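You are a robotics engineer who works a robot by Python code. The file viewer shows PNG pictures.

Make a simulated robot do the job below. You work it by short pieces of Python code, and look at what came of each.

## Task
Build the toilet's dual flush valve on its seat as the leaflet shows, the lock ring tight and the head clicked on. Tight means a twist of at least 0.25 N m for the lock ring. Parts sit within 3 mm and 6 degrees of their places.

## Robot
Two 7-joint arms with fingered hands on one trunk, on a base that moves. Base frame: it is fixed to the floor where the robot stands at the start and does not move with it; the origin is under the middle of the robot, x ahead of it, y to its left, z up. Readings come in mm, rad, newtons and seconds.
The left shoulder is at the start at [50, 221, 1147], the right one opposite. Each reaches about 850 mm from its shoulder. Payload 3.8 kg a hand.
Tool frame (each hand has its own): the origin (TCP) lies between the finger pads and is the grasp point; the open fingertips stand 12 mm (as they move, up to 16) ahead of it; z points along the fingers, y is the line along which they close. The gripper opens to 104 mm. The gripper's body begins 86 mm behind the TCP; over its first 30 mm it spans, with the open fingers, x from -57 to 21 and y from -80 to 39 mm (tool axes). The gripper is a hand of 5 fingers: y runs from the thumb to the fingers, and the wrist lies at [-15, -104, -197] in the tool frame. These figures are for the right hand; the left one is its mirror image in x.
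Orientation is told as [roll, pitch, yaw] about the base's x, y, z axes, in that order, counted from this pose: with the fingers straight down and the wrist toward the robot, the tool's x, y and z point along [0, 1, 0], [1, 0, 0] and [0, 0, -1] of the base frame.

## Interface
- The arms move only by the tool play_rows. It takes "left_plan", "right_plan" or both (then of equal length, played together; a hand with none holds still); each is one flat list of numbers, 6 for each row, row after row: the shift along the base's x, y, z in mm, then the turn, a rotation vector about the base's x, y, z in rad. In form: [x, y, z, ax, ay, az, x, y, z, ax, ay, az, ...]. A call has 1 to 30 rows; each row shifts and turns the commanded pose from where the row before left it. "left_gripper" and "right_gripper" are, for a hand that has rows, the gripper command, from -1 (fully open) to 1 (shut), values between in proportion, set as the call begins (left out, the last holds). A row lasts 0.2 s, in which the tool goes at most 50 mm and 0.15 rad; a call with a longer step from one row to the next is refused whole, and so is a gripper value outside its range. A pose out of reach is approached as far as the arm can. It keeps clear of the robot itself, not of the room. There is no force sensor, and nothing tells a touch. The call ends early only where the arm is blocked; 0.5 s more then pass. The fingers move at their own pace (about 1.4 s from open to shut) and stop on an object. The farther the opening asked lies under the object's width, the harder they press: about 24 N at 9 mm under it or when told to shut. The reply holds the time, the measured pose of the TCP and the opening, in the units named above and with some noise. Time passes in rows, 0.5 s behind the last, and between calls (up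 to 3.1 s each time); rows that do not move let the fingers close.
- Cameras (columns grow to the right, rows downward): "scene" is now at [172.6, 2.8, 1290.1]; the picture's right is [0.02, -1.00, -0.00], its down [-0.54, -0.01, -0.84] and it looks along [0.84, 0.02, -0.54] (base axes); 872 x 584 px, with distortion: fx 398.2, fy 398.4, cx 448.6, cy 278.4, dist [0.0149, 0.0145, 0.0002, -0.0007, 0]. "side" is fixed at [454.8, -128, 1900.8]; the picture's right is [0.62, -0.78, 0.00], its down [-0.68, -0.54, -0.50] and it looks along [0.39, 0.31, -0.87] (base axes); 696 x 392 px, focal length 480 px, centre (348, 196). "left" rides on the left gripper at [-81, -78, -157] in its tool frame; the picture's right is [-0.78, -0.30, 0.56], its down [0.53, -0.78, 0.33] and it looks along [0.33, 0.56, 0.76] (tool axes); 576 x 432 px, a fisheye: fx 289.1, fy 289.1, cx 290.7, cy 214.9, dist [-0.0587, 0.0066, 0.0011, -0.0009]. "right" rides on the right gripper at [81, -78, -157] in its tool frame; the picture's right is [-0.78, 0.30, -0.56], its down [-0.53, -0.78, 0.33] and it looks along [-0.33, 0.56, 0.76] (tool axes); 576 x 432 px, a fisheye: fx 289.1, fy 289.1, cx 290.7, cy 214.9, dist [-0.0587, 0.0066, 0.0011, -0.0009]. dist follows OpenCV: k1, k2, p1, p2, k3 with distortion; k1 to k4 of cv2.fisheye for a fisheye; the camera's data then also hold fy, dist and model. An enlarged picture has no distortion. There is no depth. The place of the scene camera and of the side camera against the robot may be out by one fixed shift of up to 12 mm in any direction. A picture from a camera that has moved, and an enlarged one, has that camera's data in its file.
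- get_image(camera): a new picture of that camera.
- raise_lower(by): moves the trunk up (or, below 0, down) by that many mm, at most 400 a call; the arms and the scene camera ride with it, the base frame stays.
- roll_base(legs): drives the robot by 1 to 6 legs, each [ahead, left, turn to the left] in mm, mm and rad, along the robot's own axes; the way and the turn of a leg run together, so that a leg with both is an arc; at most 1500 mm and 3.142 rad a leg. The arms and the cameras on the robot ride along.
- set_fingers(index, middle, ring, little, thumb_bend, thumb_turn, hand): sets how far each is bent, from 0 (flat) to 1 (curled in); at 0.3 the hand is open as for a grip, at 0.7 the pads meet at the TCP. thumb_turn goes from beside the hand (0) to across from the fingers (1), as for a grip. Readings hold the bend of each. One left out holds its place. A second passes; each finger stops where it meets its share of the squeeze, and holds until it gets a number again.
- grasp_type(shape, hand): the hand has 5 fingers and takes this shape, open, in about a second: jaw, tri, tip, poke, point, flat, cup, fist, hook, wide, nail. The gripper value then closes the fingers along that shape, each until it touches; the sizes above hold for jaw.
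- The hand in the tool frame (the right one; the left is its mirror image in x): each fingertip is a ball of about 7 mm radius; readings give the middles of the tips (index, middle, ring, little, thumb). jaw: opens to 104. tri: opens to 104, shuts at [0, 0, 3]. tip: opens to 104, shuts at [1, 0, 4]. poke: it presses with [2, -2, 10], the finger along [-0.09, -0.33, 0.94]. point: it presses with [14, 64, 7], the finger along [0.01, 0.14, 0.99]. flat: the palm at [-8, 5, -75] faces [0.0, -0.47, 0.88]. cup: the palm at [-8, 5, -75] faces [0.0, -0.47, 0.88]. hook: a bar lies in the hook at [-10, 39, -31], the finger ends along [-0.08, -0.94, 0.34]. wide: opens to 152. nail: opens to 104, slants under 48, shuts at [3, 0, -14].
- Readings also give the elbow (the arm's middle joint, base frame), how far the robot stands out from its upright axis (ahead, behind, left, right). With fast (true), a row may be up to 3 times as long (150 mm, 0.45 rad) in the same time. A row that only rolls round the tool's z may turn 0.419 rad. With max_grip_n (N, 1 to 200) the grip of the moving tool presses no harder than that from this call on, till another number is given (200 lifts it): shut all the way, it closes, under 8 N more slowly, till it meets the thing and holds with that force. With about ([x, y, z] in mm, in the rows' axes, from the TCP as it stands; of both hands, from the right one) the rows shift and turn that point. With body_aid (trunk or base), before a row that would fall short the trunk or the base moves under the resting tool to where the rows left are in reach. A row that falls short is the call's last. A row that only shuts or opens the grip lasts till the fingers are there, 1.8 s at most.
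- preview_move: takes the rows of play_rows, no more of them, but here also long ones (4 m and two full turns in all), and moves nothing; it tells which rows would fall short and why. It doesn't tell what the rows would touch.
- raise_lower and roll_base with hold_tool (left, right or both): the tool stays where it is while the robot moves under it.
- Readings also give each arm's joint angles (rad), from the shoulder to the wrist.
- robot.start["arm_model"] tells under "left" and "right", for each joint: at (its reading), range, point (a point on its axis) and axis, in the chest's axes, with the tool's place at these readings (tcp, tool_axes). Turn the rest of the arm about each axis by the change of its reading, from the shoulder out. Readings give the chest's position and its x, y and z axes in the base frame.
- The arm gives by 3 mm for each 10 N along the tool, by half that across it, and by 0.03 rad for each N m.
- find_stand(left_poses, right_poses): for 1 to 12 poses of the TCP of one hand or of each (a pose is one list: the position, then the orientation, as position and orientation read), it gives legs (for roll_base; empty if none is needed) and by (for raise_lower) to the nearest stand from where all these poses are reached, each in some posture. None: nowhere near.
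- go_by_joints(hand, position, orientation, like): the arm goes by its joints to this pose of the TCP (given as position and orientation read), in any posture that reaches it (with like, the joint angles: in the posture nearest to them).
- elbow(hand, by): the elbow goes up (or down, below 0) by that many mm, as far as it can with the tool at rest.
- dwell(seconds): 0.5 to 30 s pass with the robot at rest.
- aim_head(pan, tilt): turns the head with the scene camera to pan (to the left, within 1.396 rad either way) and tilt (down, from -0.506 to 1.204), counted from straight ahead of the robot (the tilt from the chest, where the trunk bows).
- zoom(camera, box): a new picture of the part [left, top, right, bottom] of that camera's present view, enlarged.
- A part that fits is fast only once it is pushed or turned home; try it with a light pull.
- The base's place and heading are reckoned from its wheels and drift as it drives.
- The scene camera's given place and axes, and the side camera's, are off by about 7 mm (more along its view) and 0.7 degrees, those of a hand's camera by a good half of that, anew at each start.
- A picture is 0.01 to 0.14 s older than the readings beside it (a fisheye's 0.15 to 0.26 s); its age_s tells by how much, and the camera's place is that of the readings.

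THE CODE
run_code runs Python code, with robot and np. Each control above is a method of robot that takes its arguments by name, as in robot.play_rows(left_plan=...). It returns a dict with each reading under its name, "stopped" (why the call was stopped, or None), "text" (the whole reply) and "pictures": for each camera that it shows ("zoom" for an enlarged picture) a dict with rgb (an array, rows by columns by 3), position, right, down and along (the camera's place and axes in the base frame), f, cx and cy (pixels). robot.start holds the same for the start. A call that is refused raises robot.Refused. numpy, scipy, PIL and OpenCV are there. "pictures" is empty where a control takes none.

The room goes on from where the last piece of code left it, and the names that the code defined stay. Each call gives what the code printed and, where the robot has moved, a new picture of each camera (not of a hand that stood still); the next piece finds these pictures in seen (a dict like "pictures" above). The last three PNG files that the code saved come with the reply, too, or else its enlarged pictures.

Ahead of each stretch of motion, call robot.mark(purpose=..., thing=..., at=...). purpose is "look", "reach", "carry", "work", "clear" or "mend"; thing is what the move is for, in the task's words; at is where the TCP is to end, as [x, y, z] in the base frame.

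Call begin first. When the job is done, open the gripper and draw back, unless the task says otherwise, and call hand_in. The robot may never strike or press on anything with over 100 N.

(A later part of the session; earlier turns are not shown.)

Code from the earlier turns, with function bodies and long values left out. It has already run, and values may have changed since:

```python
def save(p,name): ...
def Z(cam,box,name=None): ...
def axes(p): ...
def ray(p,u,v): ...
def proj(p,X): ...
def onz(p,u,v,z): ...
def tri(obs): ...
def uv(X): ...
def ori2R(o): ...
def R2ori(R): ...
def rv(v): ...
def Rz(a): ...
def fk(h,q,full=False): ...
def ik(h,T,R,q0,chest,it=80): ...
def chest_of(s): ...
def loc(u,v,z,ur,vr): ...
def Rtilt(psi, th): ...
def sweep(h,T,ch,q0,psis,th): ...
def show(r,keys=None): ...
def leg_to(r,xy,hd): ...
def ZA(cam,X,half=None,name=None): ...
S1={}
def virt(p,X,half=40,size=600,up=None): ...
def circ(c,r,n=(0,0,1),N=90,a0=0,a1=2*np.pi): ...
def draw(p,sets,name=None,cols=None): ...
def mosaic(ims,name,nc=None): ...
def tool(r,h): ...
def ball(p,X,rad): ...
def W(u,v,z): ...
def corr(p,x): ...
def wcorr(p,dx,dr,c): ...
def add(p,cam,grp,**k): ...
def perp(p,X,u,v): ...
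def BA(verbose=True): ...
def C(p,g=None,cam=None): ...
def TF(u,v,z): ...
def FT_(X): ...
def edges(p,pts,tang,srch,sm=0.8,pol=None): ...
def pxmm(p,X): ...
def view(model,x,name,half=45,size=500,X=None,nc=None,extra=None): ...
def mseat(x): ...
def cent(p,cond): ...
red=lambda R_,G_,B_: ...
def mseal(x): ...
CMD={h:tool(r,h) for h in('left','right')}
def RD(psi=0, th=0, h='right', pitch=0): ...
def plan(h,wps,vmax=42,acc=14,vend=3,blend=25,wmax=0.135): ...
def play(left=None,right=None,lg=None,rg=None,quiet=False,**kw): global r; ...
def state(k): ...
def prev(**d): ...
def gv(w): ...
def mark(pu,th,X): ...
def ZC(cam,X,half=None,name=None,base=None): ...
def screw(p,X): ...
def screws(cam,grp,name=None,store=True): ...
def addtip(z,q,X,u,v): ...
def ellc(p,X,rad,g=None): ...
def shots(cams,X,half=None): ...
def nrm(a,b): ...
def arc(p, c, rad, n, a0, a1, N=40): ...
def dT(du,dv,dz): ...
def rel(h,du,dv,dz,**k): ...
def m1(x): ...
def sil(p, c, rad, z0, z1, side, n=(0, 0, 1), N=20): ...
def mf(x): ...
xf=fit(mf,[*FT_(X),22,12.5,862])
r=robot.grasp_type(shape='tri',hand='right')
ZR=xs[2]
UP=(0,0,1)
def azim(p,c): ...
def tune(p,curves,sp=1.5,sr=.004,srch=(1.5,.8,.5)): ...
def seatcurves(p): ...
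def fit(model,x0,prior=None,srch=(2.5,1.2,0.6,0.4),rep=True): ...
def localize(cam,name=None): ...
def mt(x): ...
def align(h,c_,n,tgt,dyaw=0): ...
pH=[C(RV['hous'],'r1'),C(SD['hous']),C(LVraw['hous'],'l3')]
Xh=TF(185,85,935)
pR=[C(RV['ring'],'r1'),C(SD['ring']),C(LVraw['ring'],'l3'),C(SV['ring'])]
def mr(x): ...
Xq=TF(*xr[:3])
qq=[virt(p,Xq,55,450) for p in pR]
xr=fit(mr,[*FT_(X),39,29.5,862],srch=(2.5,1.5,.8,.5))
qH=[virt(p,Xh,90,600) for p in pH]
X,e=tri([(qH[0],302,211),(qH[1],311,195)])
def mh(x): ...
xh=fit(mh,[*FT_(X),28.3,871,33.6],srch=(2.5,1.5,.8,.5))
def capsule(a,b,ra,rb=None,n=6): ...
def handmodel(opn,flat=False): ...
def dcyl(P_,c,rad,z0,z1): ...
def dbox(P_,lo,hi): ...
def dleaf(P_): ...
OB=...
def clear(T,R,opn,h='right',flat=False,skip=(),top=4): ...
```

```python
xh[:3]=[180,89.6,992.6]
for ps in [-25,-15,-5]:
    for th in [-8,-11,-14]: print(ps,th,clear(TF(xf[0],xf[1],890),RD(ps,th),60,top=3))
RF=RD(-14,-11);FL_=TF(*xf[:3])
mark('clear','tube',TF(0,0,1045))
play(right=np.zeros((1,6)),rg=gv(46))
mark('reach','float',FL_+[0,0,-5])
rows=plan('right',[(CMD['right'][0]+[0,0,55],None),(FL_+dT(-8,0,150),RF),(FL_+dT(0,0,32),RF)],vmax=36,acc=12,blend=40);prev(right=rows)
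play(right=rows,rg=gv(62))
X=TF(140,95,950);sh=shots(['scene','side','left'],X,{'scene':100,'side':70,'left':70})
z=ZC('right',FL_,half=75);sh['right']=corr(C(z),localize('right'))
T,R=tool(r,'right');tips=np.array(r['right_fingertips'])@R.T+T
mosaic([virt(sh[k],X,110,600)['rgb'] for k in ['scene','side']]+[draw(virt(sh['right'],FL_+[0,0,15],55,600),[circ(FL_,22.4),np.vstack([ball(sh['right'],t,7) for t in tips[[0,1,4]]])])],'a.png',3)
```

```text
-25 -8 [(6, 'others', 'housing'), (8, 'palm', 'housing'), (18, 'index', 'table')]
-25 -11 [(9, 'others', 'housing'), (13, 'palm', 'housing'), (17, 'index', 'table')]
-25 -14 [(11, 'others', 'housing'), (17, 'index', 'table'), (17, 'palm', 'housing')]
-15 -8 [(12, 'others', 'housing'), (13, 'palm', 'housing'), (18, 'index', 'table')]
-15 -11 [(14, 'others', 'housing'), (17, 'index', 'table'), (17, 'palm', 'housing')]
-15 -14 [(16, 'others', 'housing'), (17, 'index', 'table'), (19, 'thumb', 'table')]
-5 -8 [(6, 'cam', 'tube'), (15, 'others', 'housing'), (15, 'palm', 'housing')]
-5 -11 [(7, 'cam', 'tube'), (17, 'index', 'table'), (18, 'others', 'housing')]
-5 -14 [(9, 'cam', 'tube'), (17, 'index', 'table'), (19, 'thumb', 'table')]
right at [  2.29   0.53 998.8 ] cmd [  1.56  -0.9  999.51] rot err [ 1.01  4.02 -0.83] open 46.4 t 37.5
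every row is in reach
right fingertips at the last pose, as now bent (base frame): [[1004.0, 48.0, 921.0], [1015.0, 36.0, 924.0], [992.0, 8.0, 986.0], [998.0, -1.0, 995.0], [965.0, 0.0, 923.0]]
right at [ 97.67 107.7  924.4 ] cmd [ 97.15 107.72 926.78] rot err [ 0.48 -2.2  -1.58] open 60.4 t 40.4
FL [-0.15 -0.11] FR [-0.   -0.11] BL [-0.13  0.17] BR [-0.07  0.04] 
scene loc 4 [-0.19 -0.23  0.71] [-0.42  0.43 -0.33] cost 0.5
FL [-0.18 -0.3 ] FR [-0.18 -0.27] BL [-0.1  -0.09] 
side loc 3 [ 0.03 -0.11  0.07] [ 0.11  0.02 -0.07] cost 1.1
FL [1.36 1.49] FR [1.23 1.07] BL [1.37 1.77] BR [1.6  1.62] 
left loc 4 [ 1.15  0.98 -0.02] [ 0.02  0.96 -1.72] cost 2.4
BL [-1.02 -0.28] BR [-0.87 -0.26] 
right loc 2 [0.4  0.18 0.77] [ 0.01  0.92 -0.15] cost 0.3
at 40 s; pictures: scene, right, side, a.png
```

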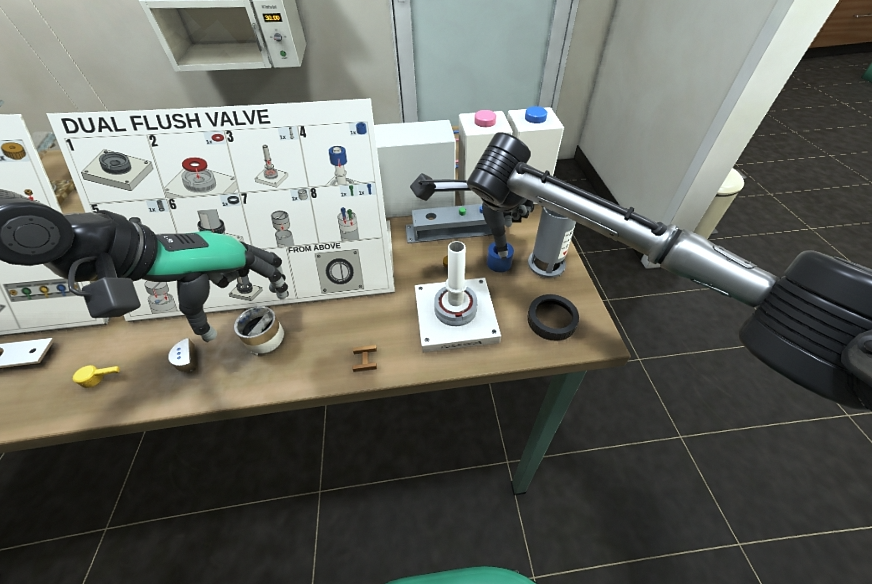

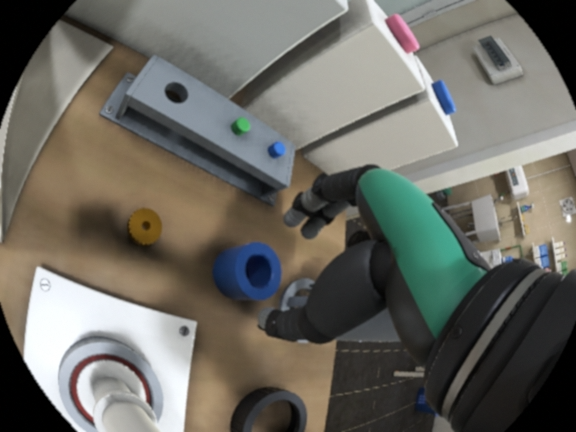

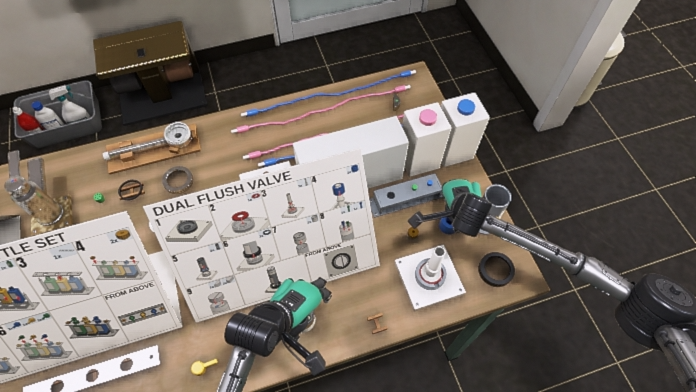

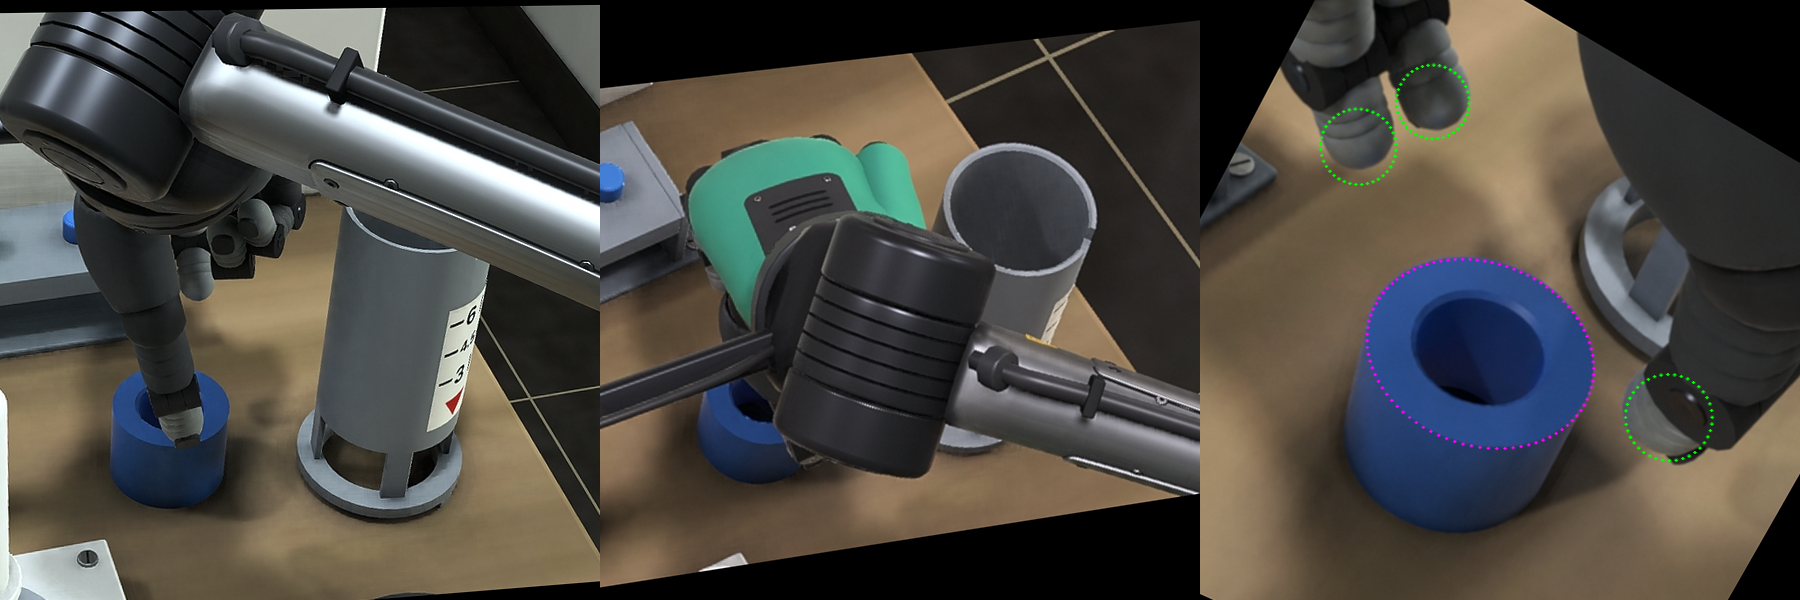

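```python
g=FL_+dT(-.7,0,-5.3)
play(right=plan('right',[(g,RF)],vmax=20,acc=10))
play(right=np.zeros((1,6)),rg=1,max_grip_n=10);print(r['right_fingertips'])
if 30<r['right_opening']<50:
    mark('carry','float',TF(0,0,978))
    play(right=plan('right',[(g+dT(-5,0,175),None),(TF(-.7,0,1070),None),(TF(-.7,0,1056),None)],vmax=38,acc=12,blend=45))
    X=TF(0,0,1030);sh=shots(['right','left','scene','side'],X,{'right':75})
    mosaic([virt(p,X,50,600)['rgb'] for p in sh.values()],'a.png',3);print(sh.keys())
```

```text
right at [ 97.12 108.77 888.4 ] cmd [ 96.45 107.72 889.48] rot err [ 0.48 -2.2  -1.58] open 60.4 t 41.4
right at [ 97.06 108.85 888.6 ] cmd [ 96.45 107.72 889.48] rot err [ 0.48 -2.2  -1.58] open 39.8 t 43.1
[[9.4, 26.1, 3.8], [-9.0, 25.3, 4.4], [-25.1, -7.2, -59.1], [-35.1, -8.5, -66.1], [-0.8, -27.8, 2.8]]
right at [   0.41   -0.07 1055.1 ] cmd [  -0.7    0.  1056. ] rot err [ 0.48 -2.2  -1.58] open 37.2 t 46.0
FL [-1.01 -0.42] FR [-1.25 -0.44] BL [-1.04 -0.26] BR [-1.39 -0.09] 
right loc 4 [ 0.02 -0.17  0.57] [-0.39  2.28 -1.12] cost 3.1
FL [0.98 1.28] FR [0.96 0.87] BL [1.28 1.69] 
left loc 3 [1.1  0.61 0.01] [-0.78  1.35 -2.61] cost 1.5
FL [-0.1  -0.25] FR [-0.31 -0.57] BL [-0.14  0.12] BR [-0.35 -0.07] 
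scene loc 4 [-0.69 -1.03  0.27] [-1.39  1.26 -1.53] cost 4.2
FL [-0.2  -0.32] FR [-0.25 -0.37] 
side loc 2 [ 0.03 -0.17  0.02] [ 0.18  0.03 -0.05] cost 0.4
dict_keys(['right', 'scene', 'side'])
at 46 s; pictures: scene, right, side, a.png
```

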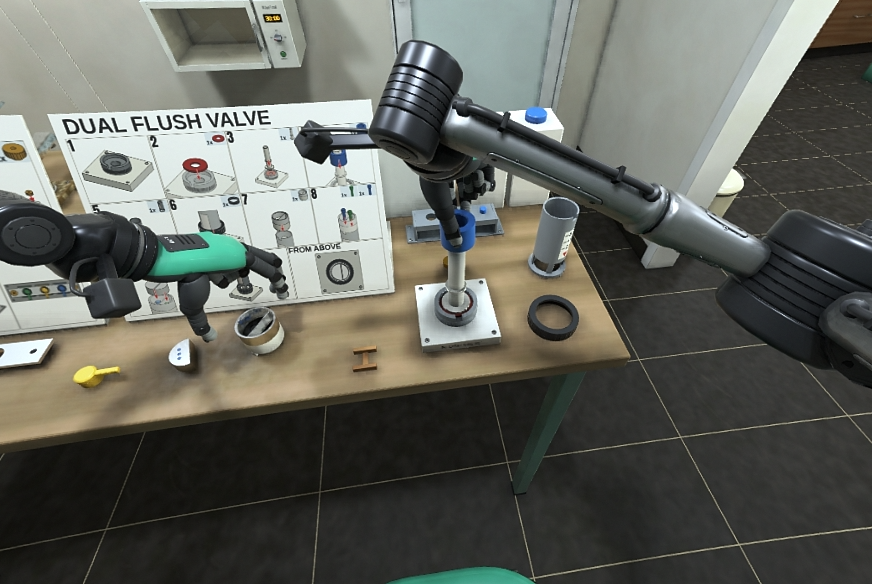

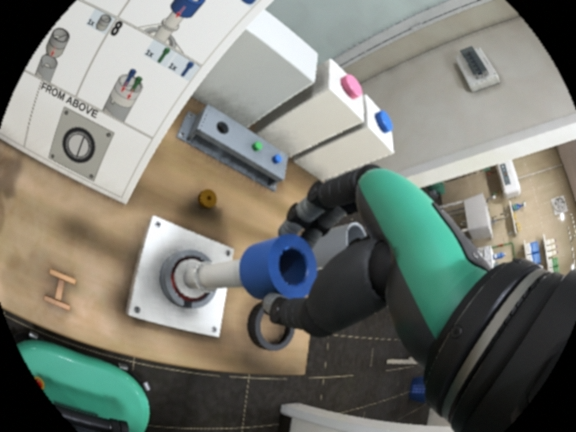

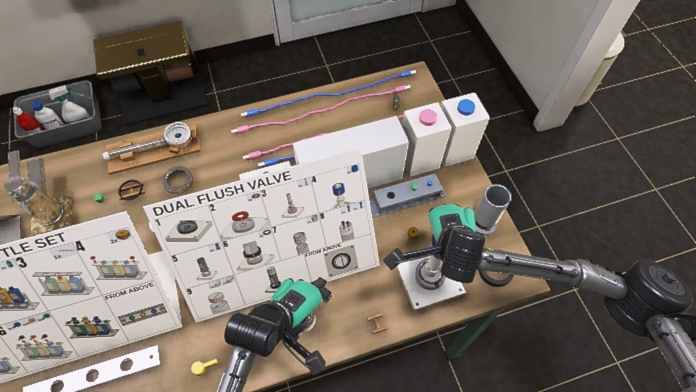

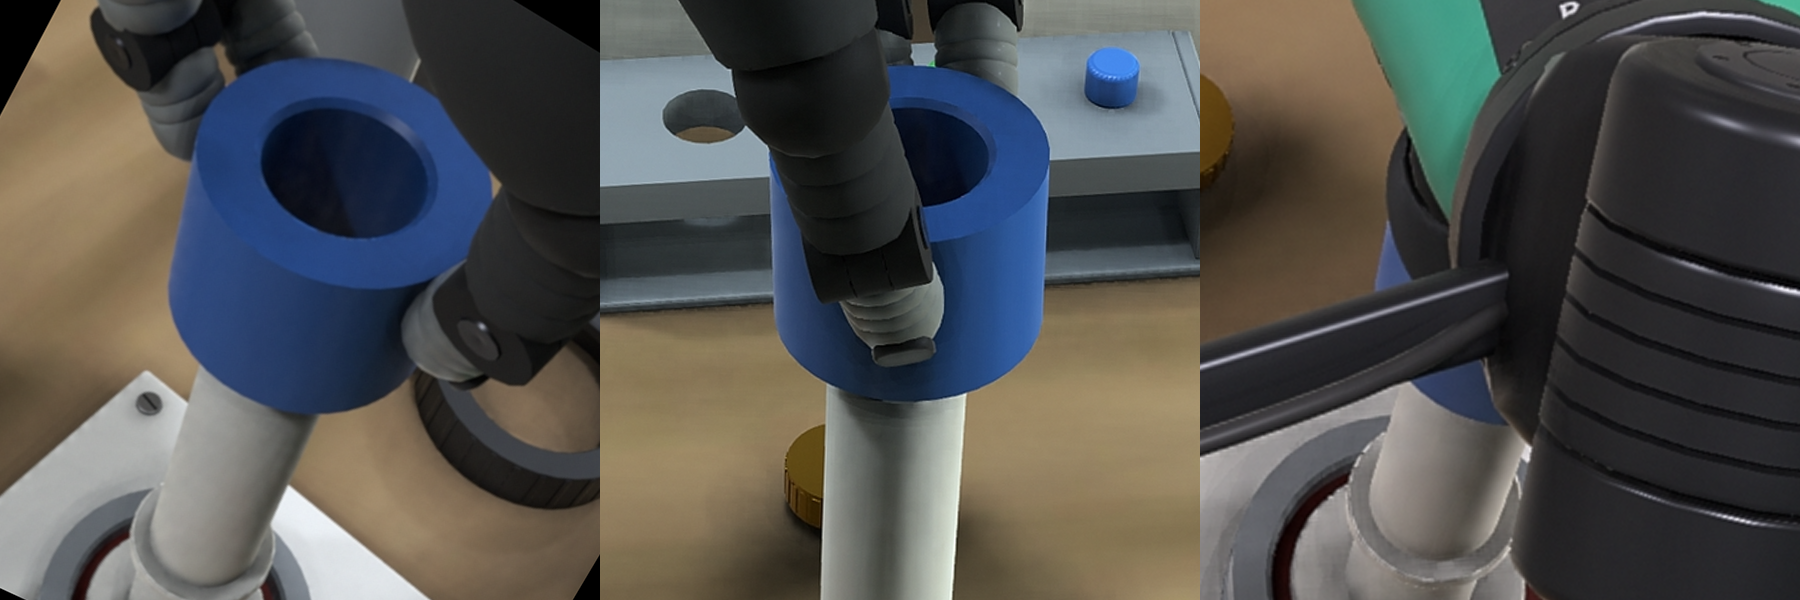

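```python
def mf(x):
    o=[];c_=TF(*x[:3]);n=nrm(*x[3:5]);n/=np.linalg.norm(n);t_=TF(x[5],x[6],1016)
    p=sh['right'];a_=azim(p,c_)
    o+=[(p,arc(p,c_,22.42,n,a_+170,a_+290,40)),(p,arc(p,c_-n,12.7,n,0,360,50)),(p,arc(p,c_-n*x[7],22.42,n,a_-80,a_+40,40)),(p,sil(p,c_,22.42,-30,-8,-1,n))]
    o+=[(p,sil(p,t_,12,-60,-25,s_)) for s_ in(1,-1)]
    p=sh['scene'];a_=azim(p,c_)
    o+=[(p,arc(p,c_,22.42,n,a_+90,a_+150,30)),(p,arc(p,c_-n*x[7],22.42,n,a_-80,a_+80,50))]+[(p,sil(p,c_,22.42,-30,-5,s_,n)) for s_ in(1,-1)]+[(p,sil(p,t_,12,-50,-10,s_)) for s_ in(1,-1)]
    return o
x=fit(mf,[0,0,1061,0,0,0,0,33.5],srch=(2.5,1.5,.8,.5));print(x,x[3:5]*1000);view(mf,x,'a.png',half=50,size=700,X=TF(0,0,1030))
```

```text
fit med [(0.03, 34), (0.04, 44), (0.21, 12), (0.02, 18), (0.03, 11), (0.06, 16), (0.2, 14), (0.02, 44), (0.08, 20), (0.09, 15), (0.02, 18), (0.03, 19)]
[   0.26    0.99 1062.39   -0.04    0.01    0.28    1.13   34.93] [-38.72  11.53]
at 46 s; pictures: a.png
```

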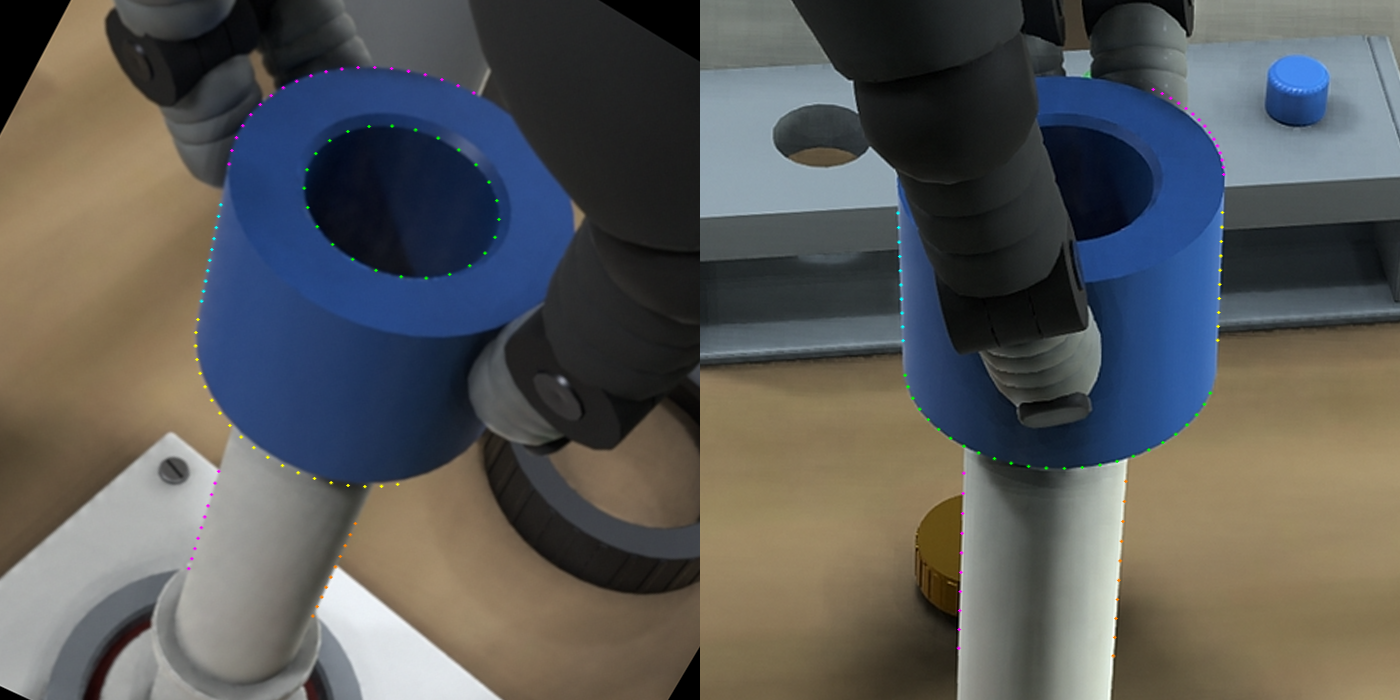

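```python
def seq(h,segs):
    keep=CMD[h];out=[]
    for wps,kw in segs:
        out.append(plan(h,wps,**kw));CMD[h]=(np.array(wps[-1][0],float),[w[1] for w in [(0,CMD[h][1])]+list(wps) if w[1] is not None][-1])
    CMD[h]=keep;return np.vstack(out)
T1,R1=align('right',TF(.2,1.0,1062.4),nrm(-.035,.010),TF(.3,1.1,1056))
play(right=seq('right',[([(T1,R1)],dict(vmax=5,acc=4,wmax=.02)),([(T1+[0,0,-16],R1)],dict(vmax=6,acc=6,vend=6)),([(T1+[0,0,-72],R1)],dict(vmax=14,acc=9,vend=3))]))
X=TF(0,0,975);sh=shots(['right','left','scene'],X,{'right':85,'left':70})
mosaic([virt(p,X,70,600)['rgb'] for p in sh.values()],'a.png',3);print(r['right_fingertips'])
```

```text
right at [ -0.4    0.84 976.9 ] cmd [ -0.82   0.16 977.63] rot err [-2.5  -4.92 -1.56] open 37.2 t 48.8
FL [-0.73 -1.88] FR [-0.63 -1.74] BL [-0.62 -1.68] 
right loc 3 [ 0.34 -1.09  1.17] [0.74 1.16 0.09] cost 1.7
FL [1.23 1.24] FR [1.29 0.92] BL [1.46 1.67] BR [1.67 1.37] 
left loc 4 [1.07 0.84 0.06] [-0.42  0.98 -2.08] cost 1.3
FL [-0.15 -0.14] FR [-0.03 -0.12] BL [-0.17  0.22] 
scene loc 3 [-0.14 -0.36  0.92] [-0.68  0.35 -0.35] cost 0.7
[[9.4, 26.1, 3.8], [-7.8, 26.2, 2.6], [-25.4, -3.5, -64.1], [-36.8, -6.2, -71.0], [-0.8, -27.8, 2.8]]
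at 49 s; pictures: scene, right, side, a.png
```

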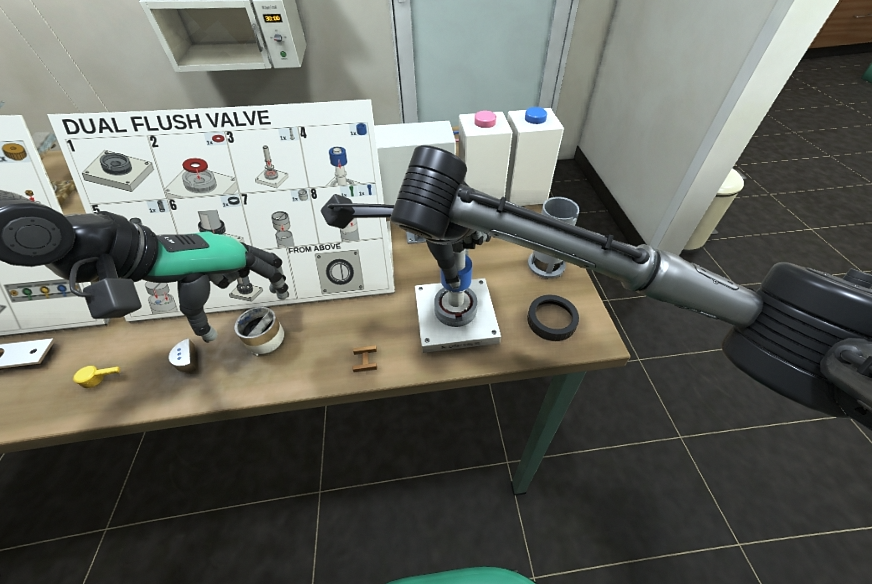

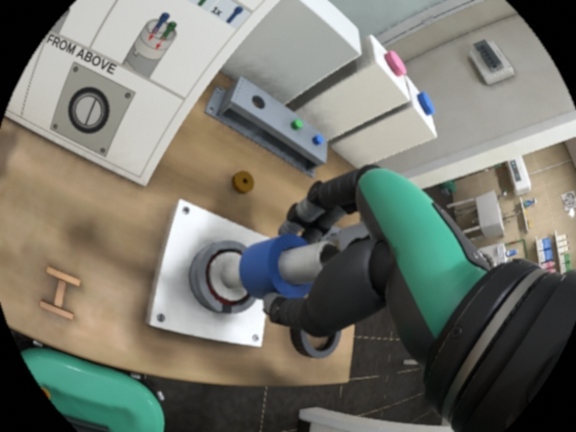

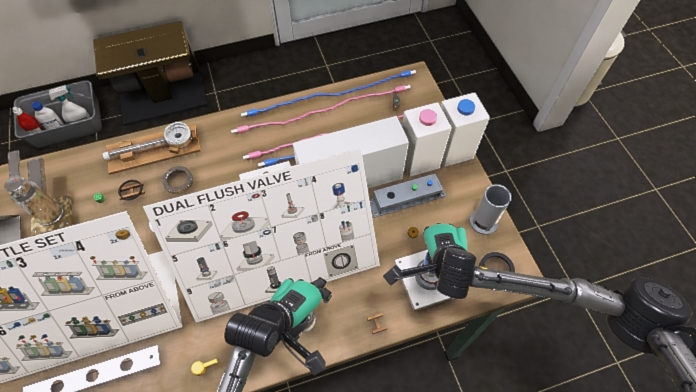

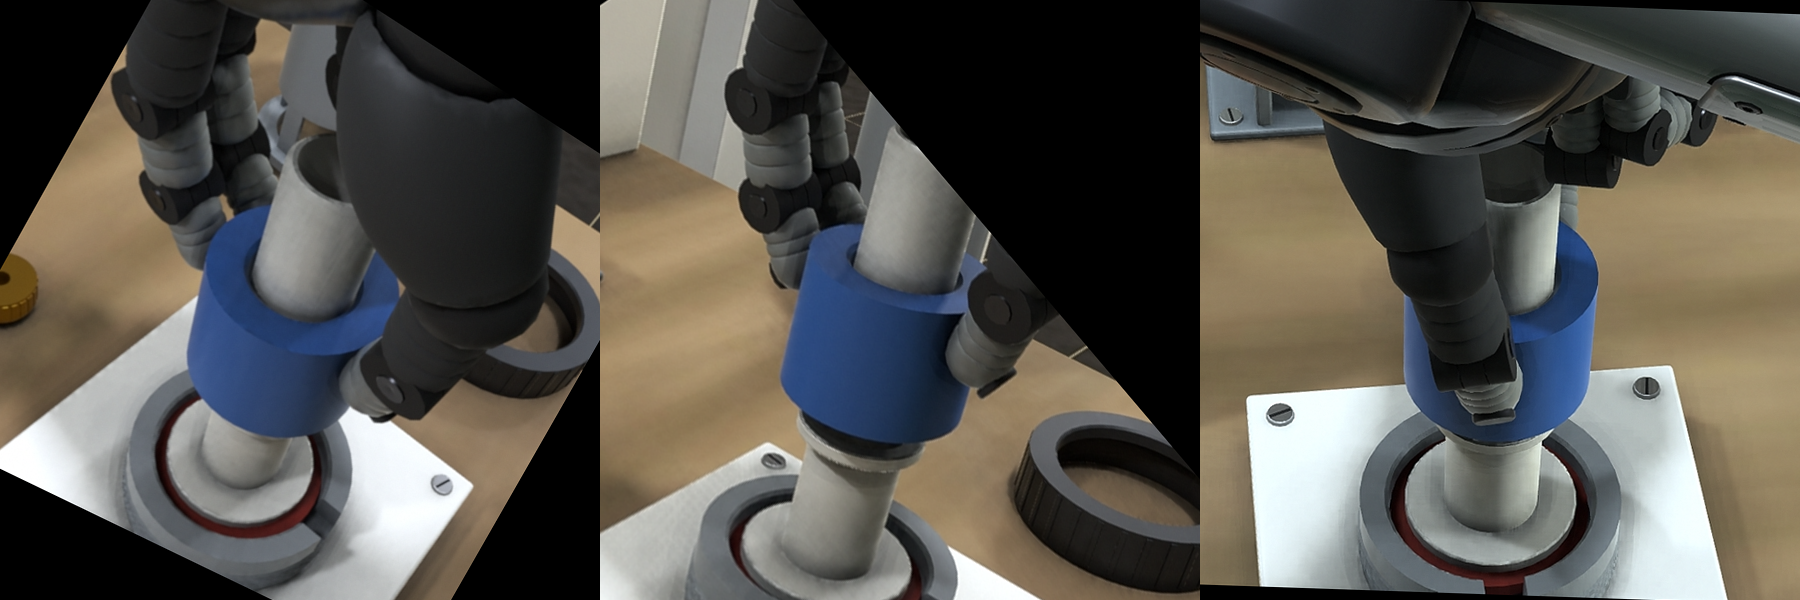

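```python
play(right=rel('right',0,0,-6,vmax=4,acc=4,vend=2))
mark('clear','float',TF(0,0,1050))
play(right=np.zeros((1,6)),rg=gv(60))
HO=TF(*xh[:3]);RH=RD(40)
mark('reach','housing',HO+[0,0,-14])
rows=plan('right',[(CMD['right'][0]+dT(2,0,85),None),(HO+[0,0,62],RH),(HO+[0,0,28],RH)],vmax=36,acc=12,blend=30);prev(right=rows)
play(right=rows,rg=gv(76))
X=TF(0,0,960);sh=shots(['left','scene'],X,{'left':70})
ims=[virt(p,X,75,600)['rgb'] for p in sh.values()]
s2=shots(['right','scene','side'],HO,{'right':80})
T,R=tool(r,'right');tips=np.array(r['right_fingertips'])@R.T+T
ims+=[draw(virt(p,HO,60,600),[circ(HO,28),np.vstack([ball(p,t,7) for t in tips[[0,1,4]]])]) for p in s2.values()]
mosaic(ims,'a.png',3)
```

```text
right at [  0.46   0.79 969.8 ] cmd [ -0.82   0.16 971.63] rot err [-2.02 -2.98 -1.56] open 37.2 t 49.9
right at [  0.38   0.74 969.9 ] cmd [ -0.82   0.16 971.63] rot err [-2.02 -2.98 -1.56] open 61.3 t 51.6
every row is in reach
right fingertips at the last pose, as now bent (base frame): [[1034.0, -2.0, 1016.0], [1052.0, 1.0, 1016.0], [1074.0, -42.0, 1076.0], [1085.0, -39.0, 1083.0], [1054.0, -75.0, 1017.0]]
right at [ 182.6    89.59 1020.3 ] cmd [ 180.    89.6 1020.6] rot err [-1.41  0.13 -3.06] open 78.4 t 54.9
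FL [1.01 0.97] FR [0.68 0.85] BL [0.96 0.98] BR [1.02 1.07] 
left loc 4 [ 0.17  1.01 -0.49] [ 0.23  1.31 -0.38] cost 1.3
FL [-0.01 -0.16] FR [-0.03 -0.23] BL [-0.06  0.11] BR [0.03 0.03] 
scene loc 4 [-0.25 -0.53  0.58] [-0.83  0.38 -0.49] cost 0.7
FL [-0.64 -0.63] FR [-0.16 -0.41] BL [-0.27 -0.58] BR [-0.   -0.26] 
right loc 4 [-0.78 -0.12  0.03] [-0.28  3.13 -0.31] cost 3.2
FL [-0.01 -0.16] FR [-0.03 -0.23] BL [-0.05  0.11] BR [0.03 0.03] 
scene loc 4 [-0.24 -0.53  0.58] [-0.84  0.37 -0.5 ] cost 0.7
FL [-0.17 -0.3 ] FR [-0.19 -0.26] BL [-0.11 -0.09] 
side loc 3 [ 0.03 -0.11  0.06] [ 0.11  0.02 -0.07] cost 1.0
at 55 s; pictures: scene, right, side, a.png
```

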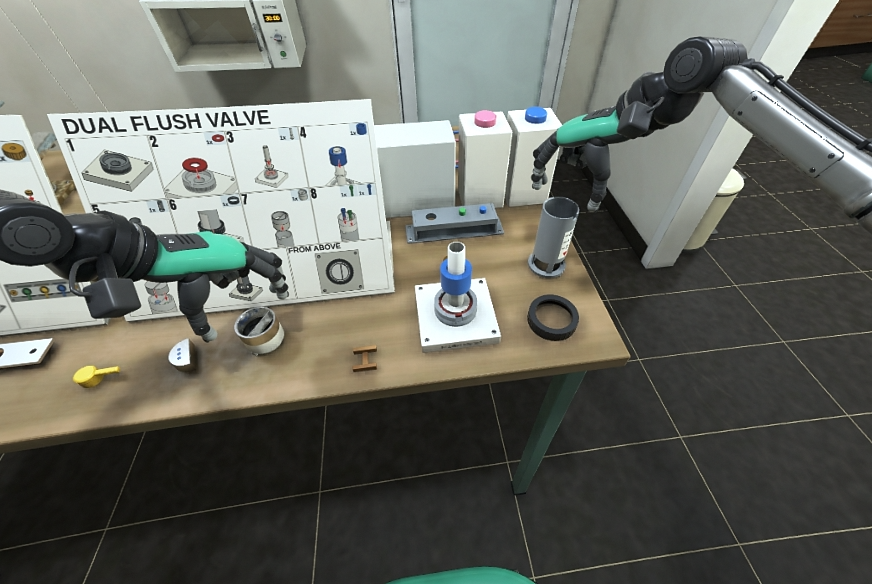

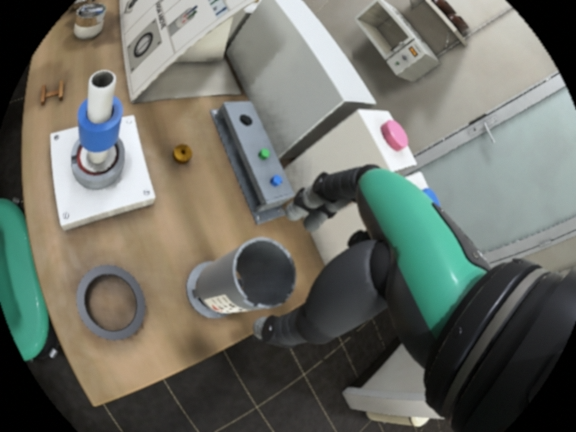

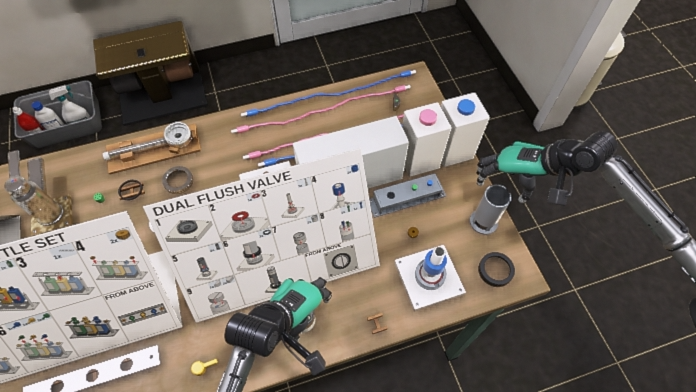

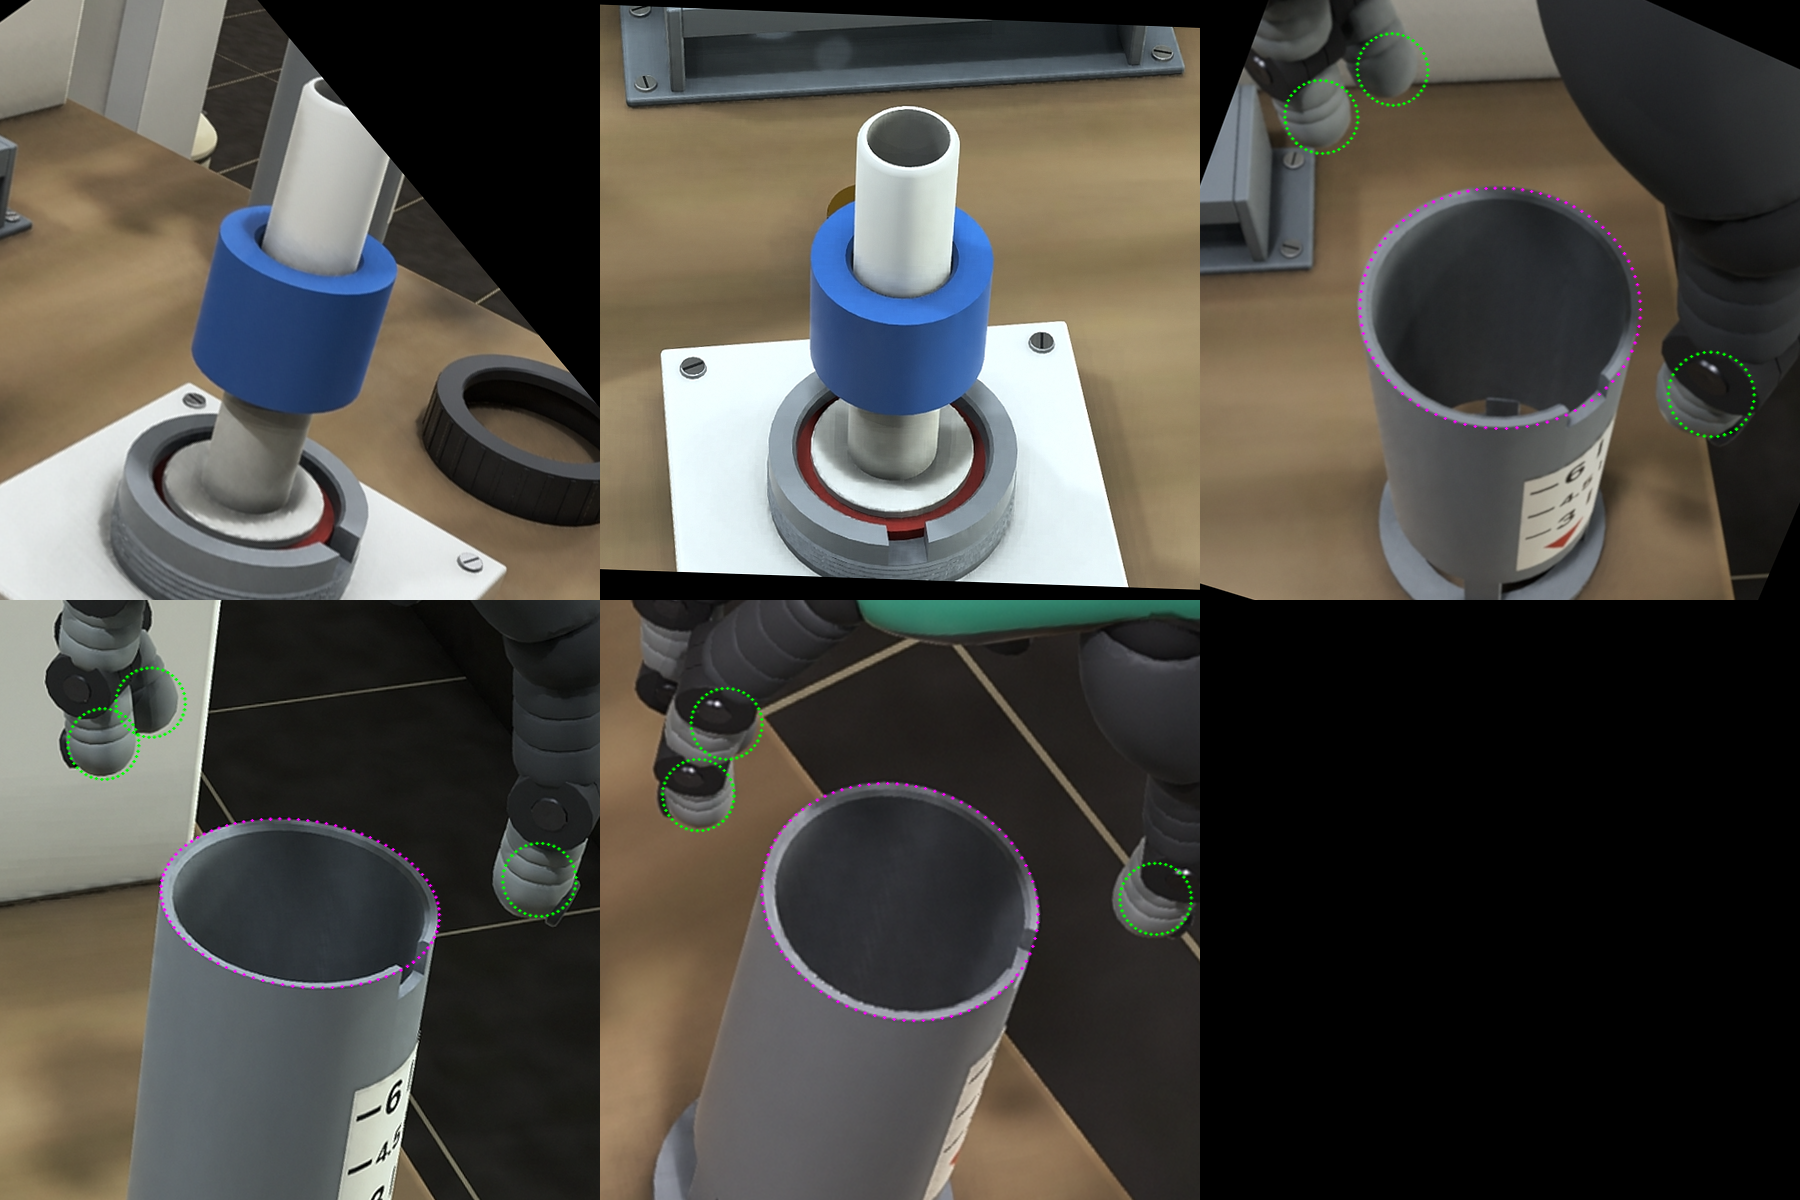

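```python
def mf(x):
    o=[];c_=TF(x[0],x[1],x[2]);t_=TF(x[3],x[4],x[5])
    for p in (sh['scene'],sh['left'],sh['right'],sh['side']):
        a_=azim(p,c_)
        o+=[(p,arc(p,c_-[0,0,34.5],22.42,UP,a_-70,a_+70,40))]+[(p,sil(p,c_,22.42,-30,-5,s_)) for s_ in(1,-1)]
        if p is not sh['left']: o+=[(p,circ(t_,9.67,N=50))]
    return o
sh=shots(['left','scene','right','side'],TF(0,0,970),{'left':70,'right':64})
x=fit(mf,[0,0,975,0,0,1016],srch=(2,1.2,.8,.5));print('float,tube',x);XFL=x
view(mf,x,'a.png',half=70,size=450,X=TF(0,0,965),nc=4)
s3=shots(['right','scene'],TF(180,89.6,875),{'right':48})
qn=[virt(p,TF(195,66,868),28,600) for p in s3.values()]+[virt(s2['scene'],TF(195,66,990),20,600)]
qs_=virt(C(S1['sc'],'s1'),TF(0,-30,900),20,600)
mosaic([q['rgb'] for q in qn]+[qs_['rgb']],'b.png',2)
```

```text
FL [1.01 0.99] FR [0.71 0.85] BL [0.95 0.98] BR [1.02 1.06] 
left loc 4 [ 0.25  0.99 -0.51] [ 0.18  1.11 -0.39] cost 1.2
FL [-0.01 -0.16] FR [-0.03 -0.23] BL [-0.06  0.11] BR [0.03 0.03] 
scene loc 4 [-0.25 -0.53  0.58] [-0.83  0.38 -0.49] cost 0.7
FL [-0.65 -0.64] FR [-0.16 -0.41] BL [-0.27 -0.59] BR [-0.   -0.26] 
right loc 4 [-0.79 -0.11  0.04] [-0.24  3.14 -0.31] cost 3.2
FL [-0.17 -0.3 ] FR [-0.19 -0.27] BL [-0.1  -0.09] 
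side loc 3 [ 0.03 -0.11  0.07] [ 0.11  0.02 -0.07] cost 1.1
fit med [(0.02, 37), (0.06, 16), (0.14, 16), (0.07, 45), (0.05, 28), (0.23, 9), (0.03, 12), (0.36, 14), (0.48, 3), (0.04, 16), (0.08, 24), (0.08, 28), (0.25, 11), (0.22, 9), (0.04, 40)]
float,tube [   0.1     1.36  974.85    0.12    0.15 1015.77]
FL [-0.66 -0.63] FR [-0.16 -0.41] BL [-0.29 -0.58] BR [ 0.   -0.26] 
right loc 4 [-0.78 -0.14  0.03] [-0.33  3.15 -0.37] cost 3.2
FL [-0.01 -0.16] FR [-0.03 -0.22] BL [-0.05  0.11] BR [0.03 0.03] 
scene loc 4 [-0.25 -0.53  0.57] [-0.83  0.37 -0.48] cost 0.7
at 55 s; pictures: a.png, b.png
```

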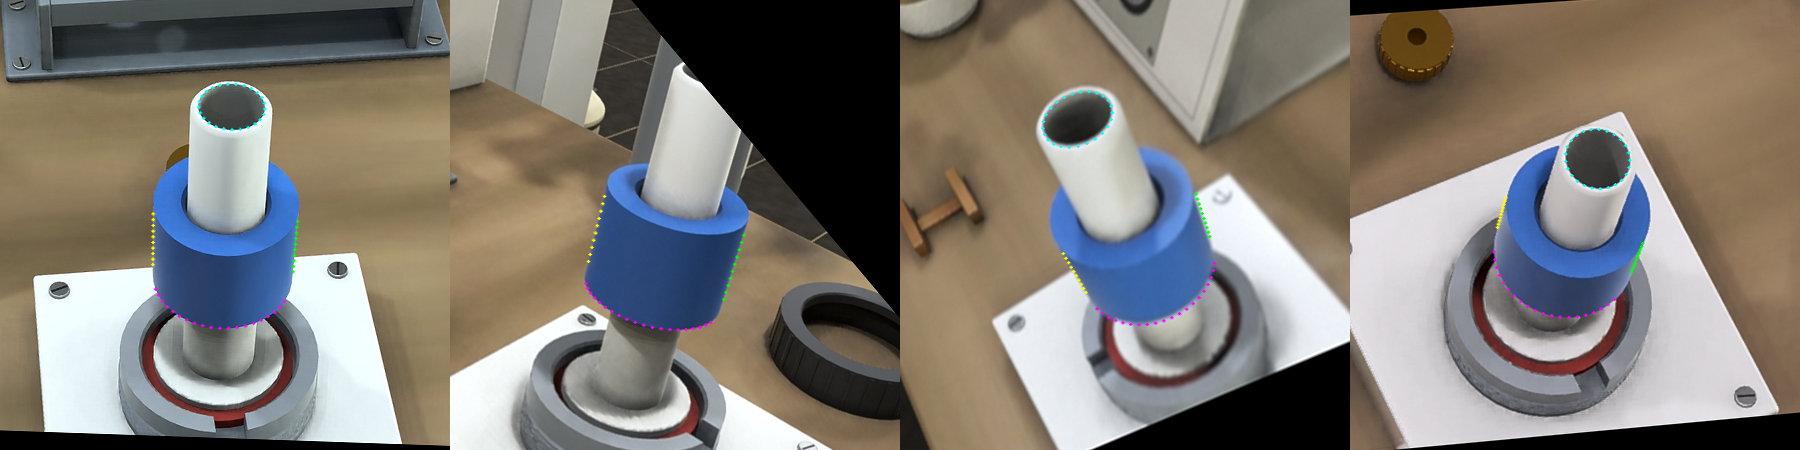

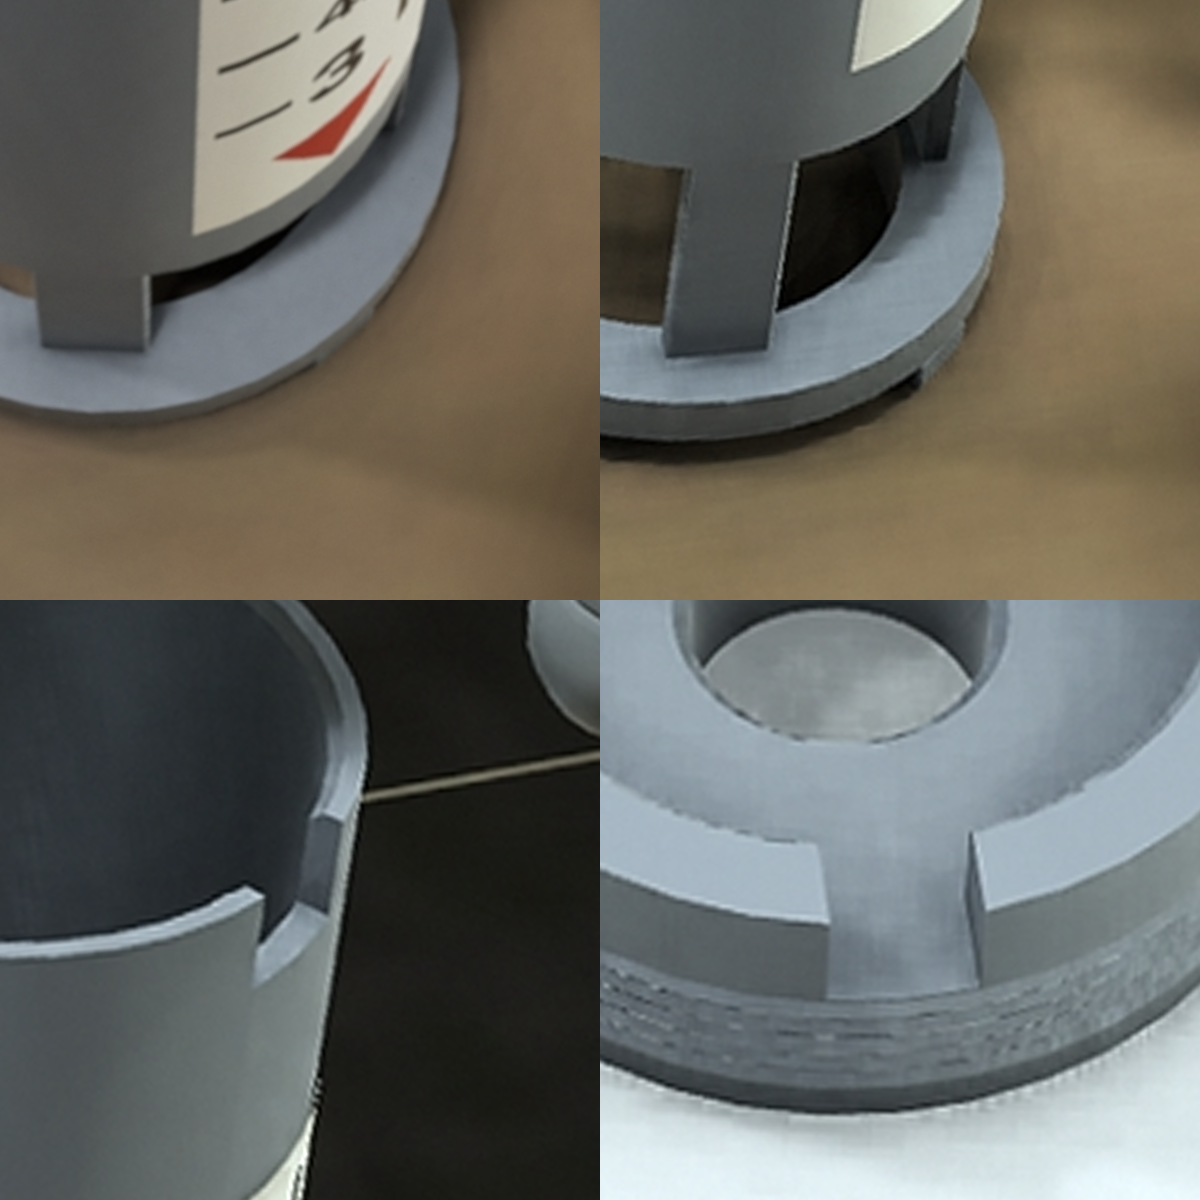

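```python
def mh2(x):
    o=[];c_=TF(*x[:3])
    for p in s2.values():
        o+=[(p,arc(p,c_,x[3],UP,-30,200,70))]
    return o
x=fit(mh2,[*xh[:3],28],srch=(1.,.6,.4));print('housing',x);xh[:3]=x[:3];RHO=x[3]
def ang(q,u,v,z,c_):
    d=FT_(onz(q,u,v,z))[:2]-np.array(c_[:2]);print('  ',d,round(np.hypot(*d),1),round(np.degrees(np.arctan2(d[1],d[0])),1));return d
print('seat');ang(qs_,229,321,ZR,(0,0));ang(qs_,386,309,ZR,(0,0))
print('top notch');ang(qn[2],262,295,xh[2],xh);ang(qn[2],343,218,xh[2],xh)
print('key');ang(qn[1],321,385,861.5,xh);ang(qn[1],365,335,861.5,xh)
HO=TF(*xh[:3]);g=HO+dT(-1,0,-13)
play(right=plan('right',[(g,RH)],vmax=20,acc=10),rg=gv(72))
play(right=np.zeros((1,6)),rg=1,max_grip_n=14);print(r['right_fingertips'])
s2=shots(['right','scene','side'],HO-[0,0,20],{'right':80})
mosaic([draw(virt(p,HO-[0,0,20],60,600),[circ(HO,RHO)]) for p in s2.values()],'a.png',3)
```

```text
fit med [(0.1, 21), (0.03, 58), (0.23, 41)]
housing [180.02  90.02 992.26  27.93]
seat
   [ -5.11 -32.32] 32.7 -99.0
   [  5.4  -32.41] 32.9 -80.5
top notch
   [ 11.25 -25.4 ] 27.8 -66.1
   [ 20.09 -19.18] 27.8 -43.7
key
   [ 15.71 -29.22] 33.2 -61.7
   [ 22.35 -24.42] 33.1 -47.5
right at [180.27  90.84 978.4 ] cmd [179.02  90.02 979.26] rot err [-1.41  0.13 -4.06] open 73.8 t 56.2
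right at [180.08  90.95 978.6 ] cmd [179.02  90.02 979.26] rot err [-1.41  0.13 -3.06] open 52.6 t 57.7
[[9.2, 29.9, 5.1], [-8.7, 32.5, 4.7], [-25.2, -6.2, -55.4], [-37.1, -7.0, -62.0], [-0.1, -37.7, 3.0]]
FL [ 0.26 -1.61] FR [ 0.23 -1.56] BL [ 0.93 -2.  ] BR [ 0.46 -1.91] 
right loc 4 [ 0.66 -0.32 -0.15] [ 1.99  4.14 -0.53] cost 2.3
FL [-0.04 -0.16] FR [-0.03 -0.21] BL [-0.09  0.13] BR [0.02 0.05] 
scene loc 4 [-0.24 -0.52  0.66] [-0.83  0.4  -0.45] cost 0.7
FL [-0.17 -0.3 ] FR [-0.19 -0.26] BL [-0.1  -0.09] 
side loc 3 [ 0.03 -0.11  0.06] [ 0.1   0.02 -0.07] cost 1.1
at 58 s; pictures: scene, right, side, a.png
```

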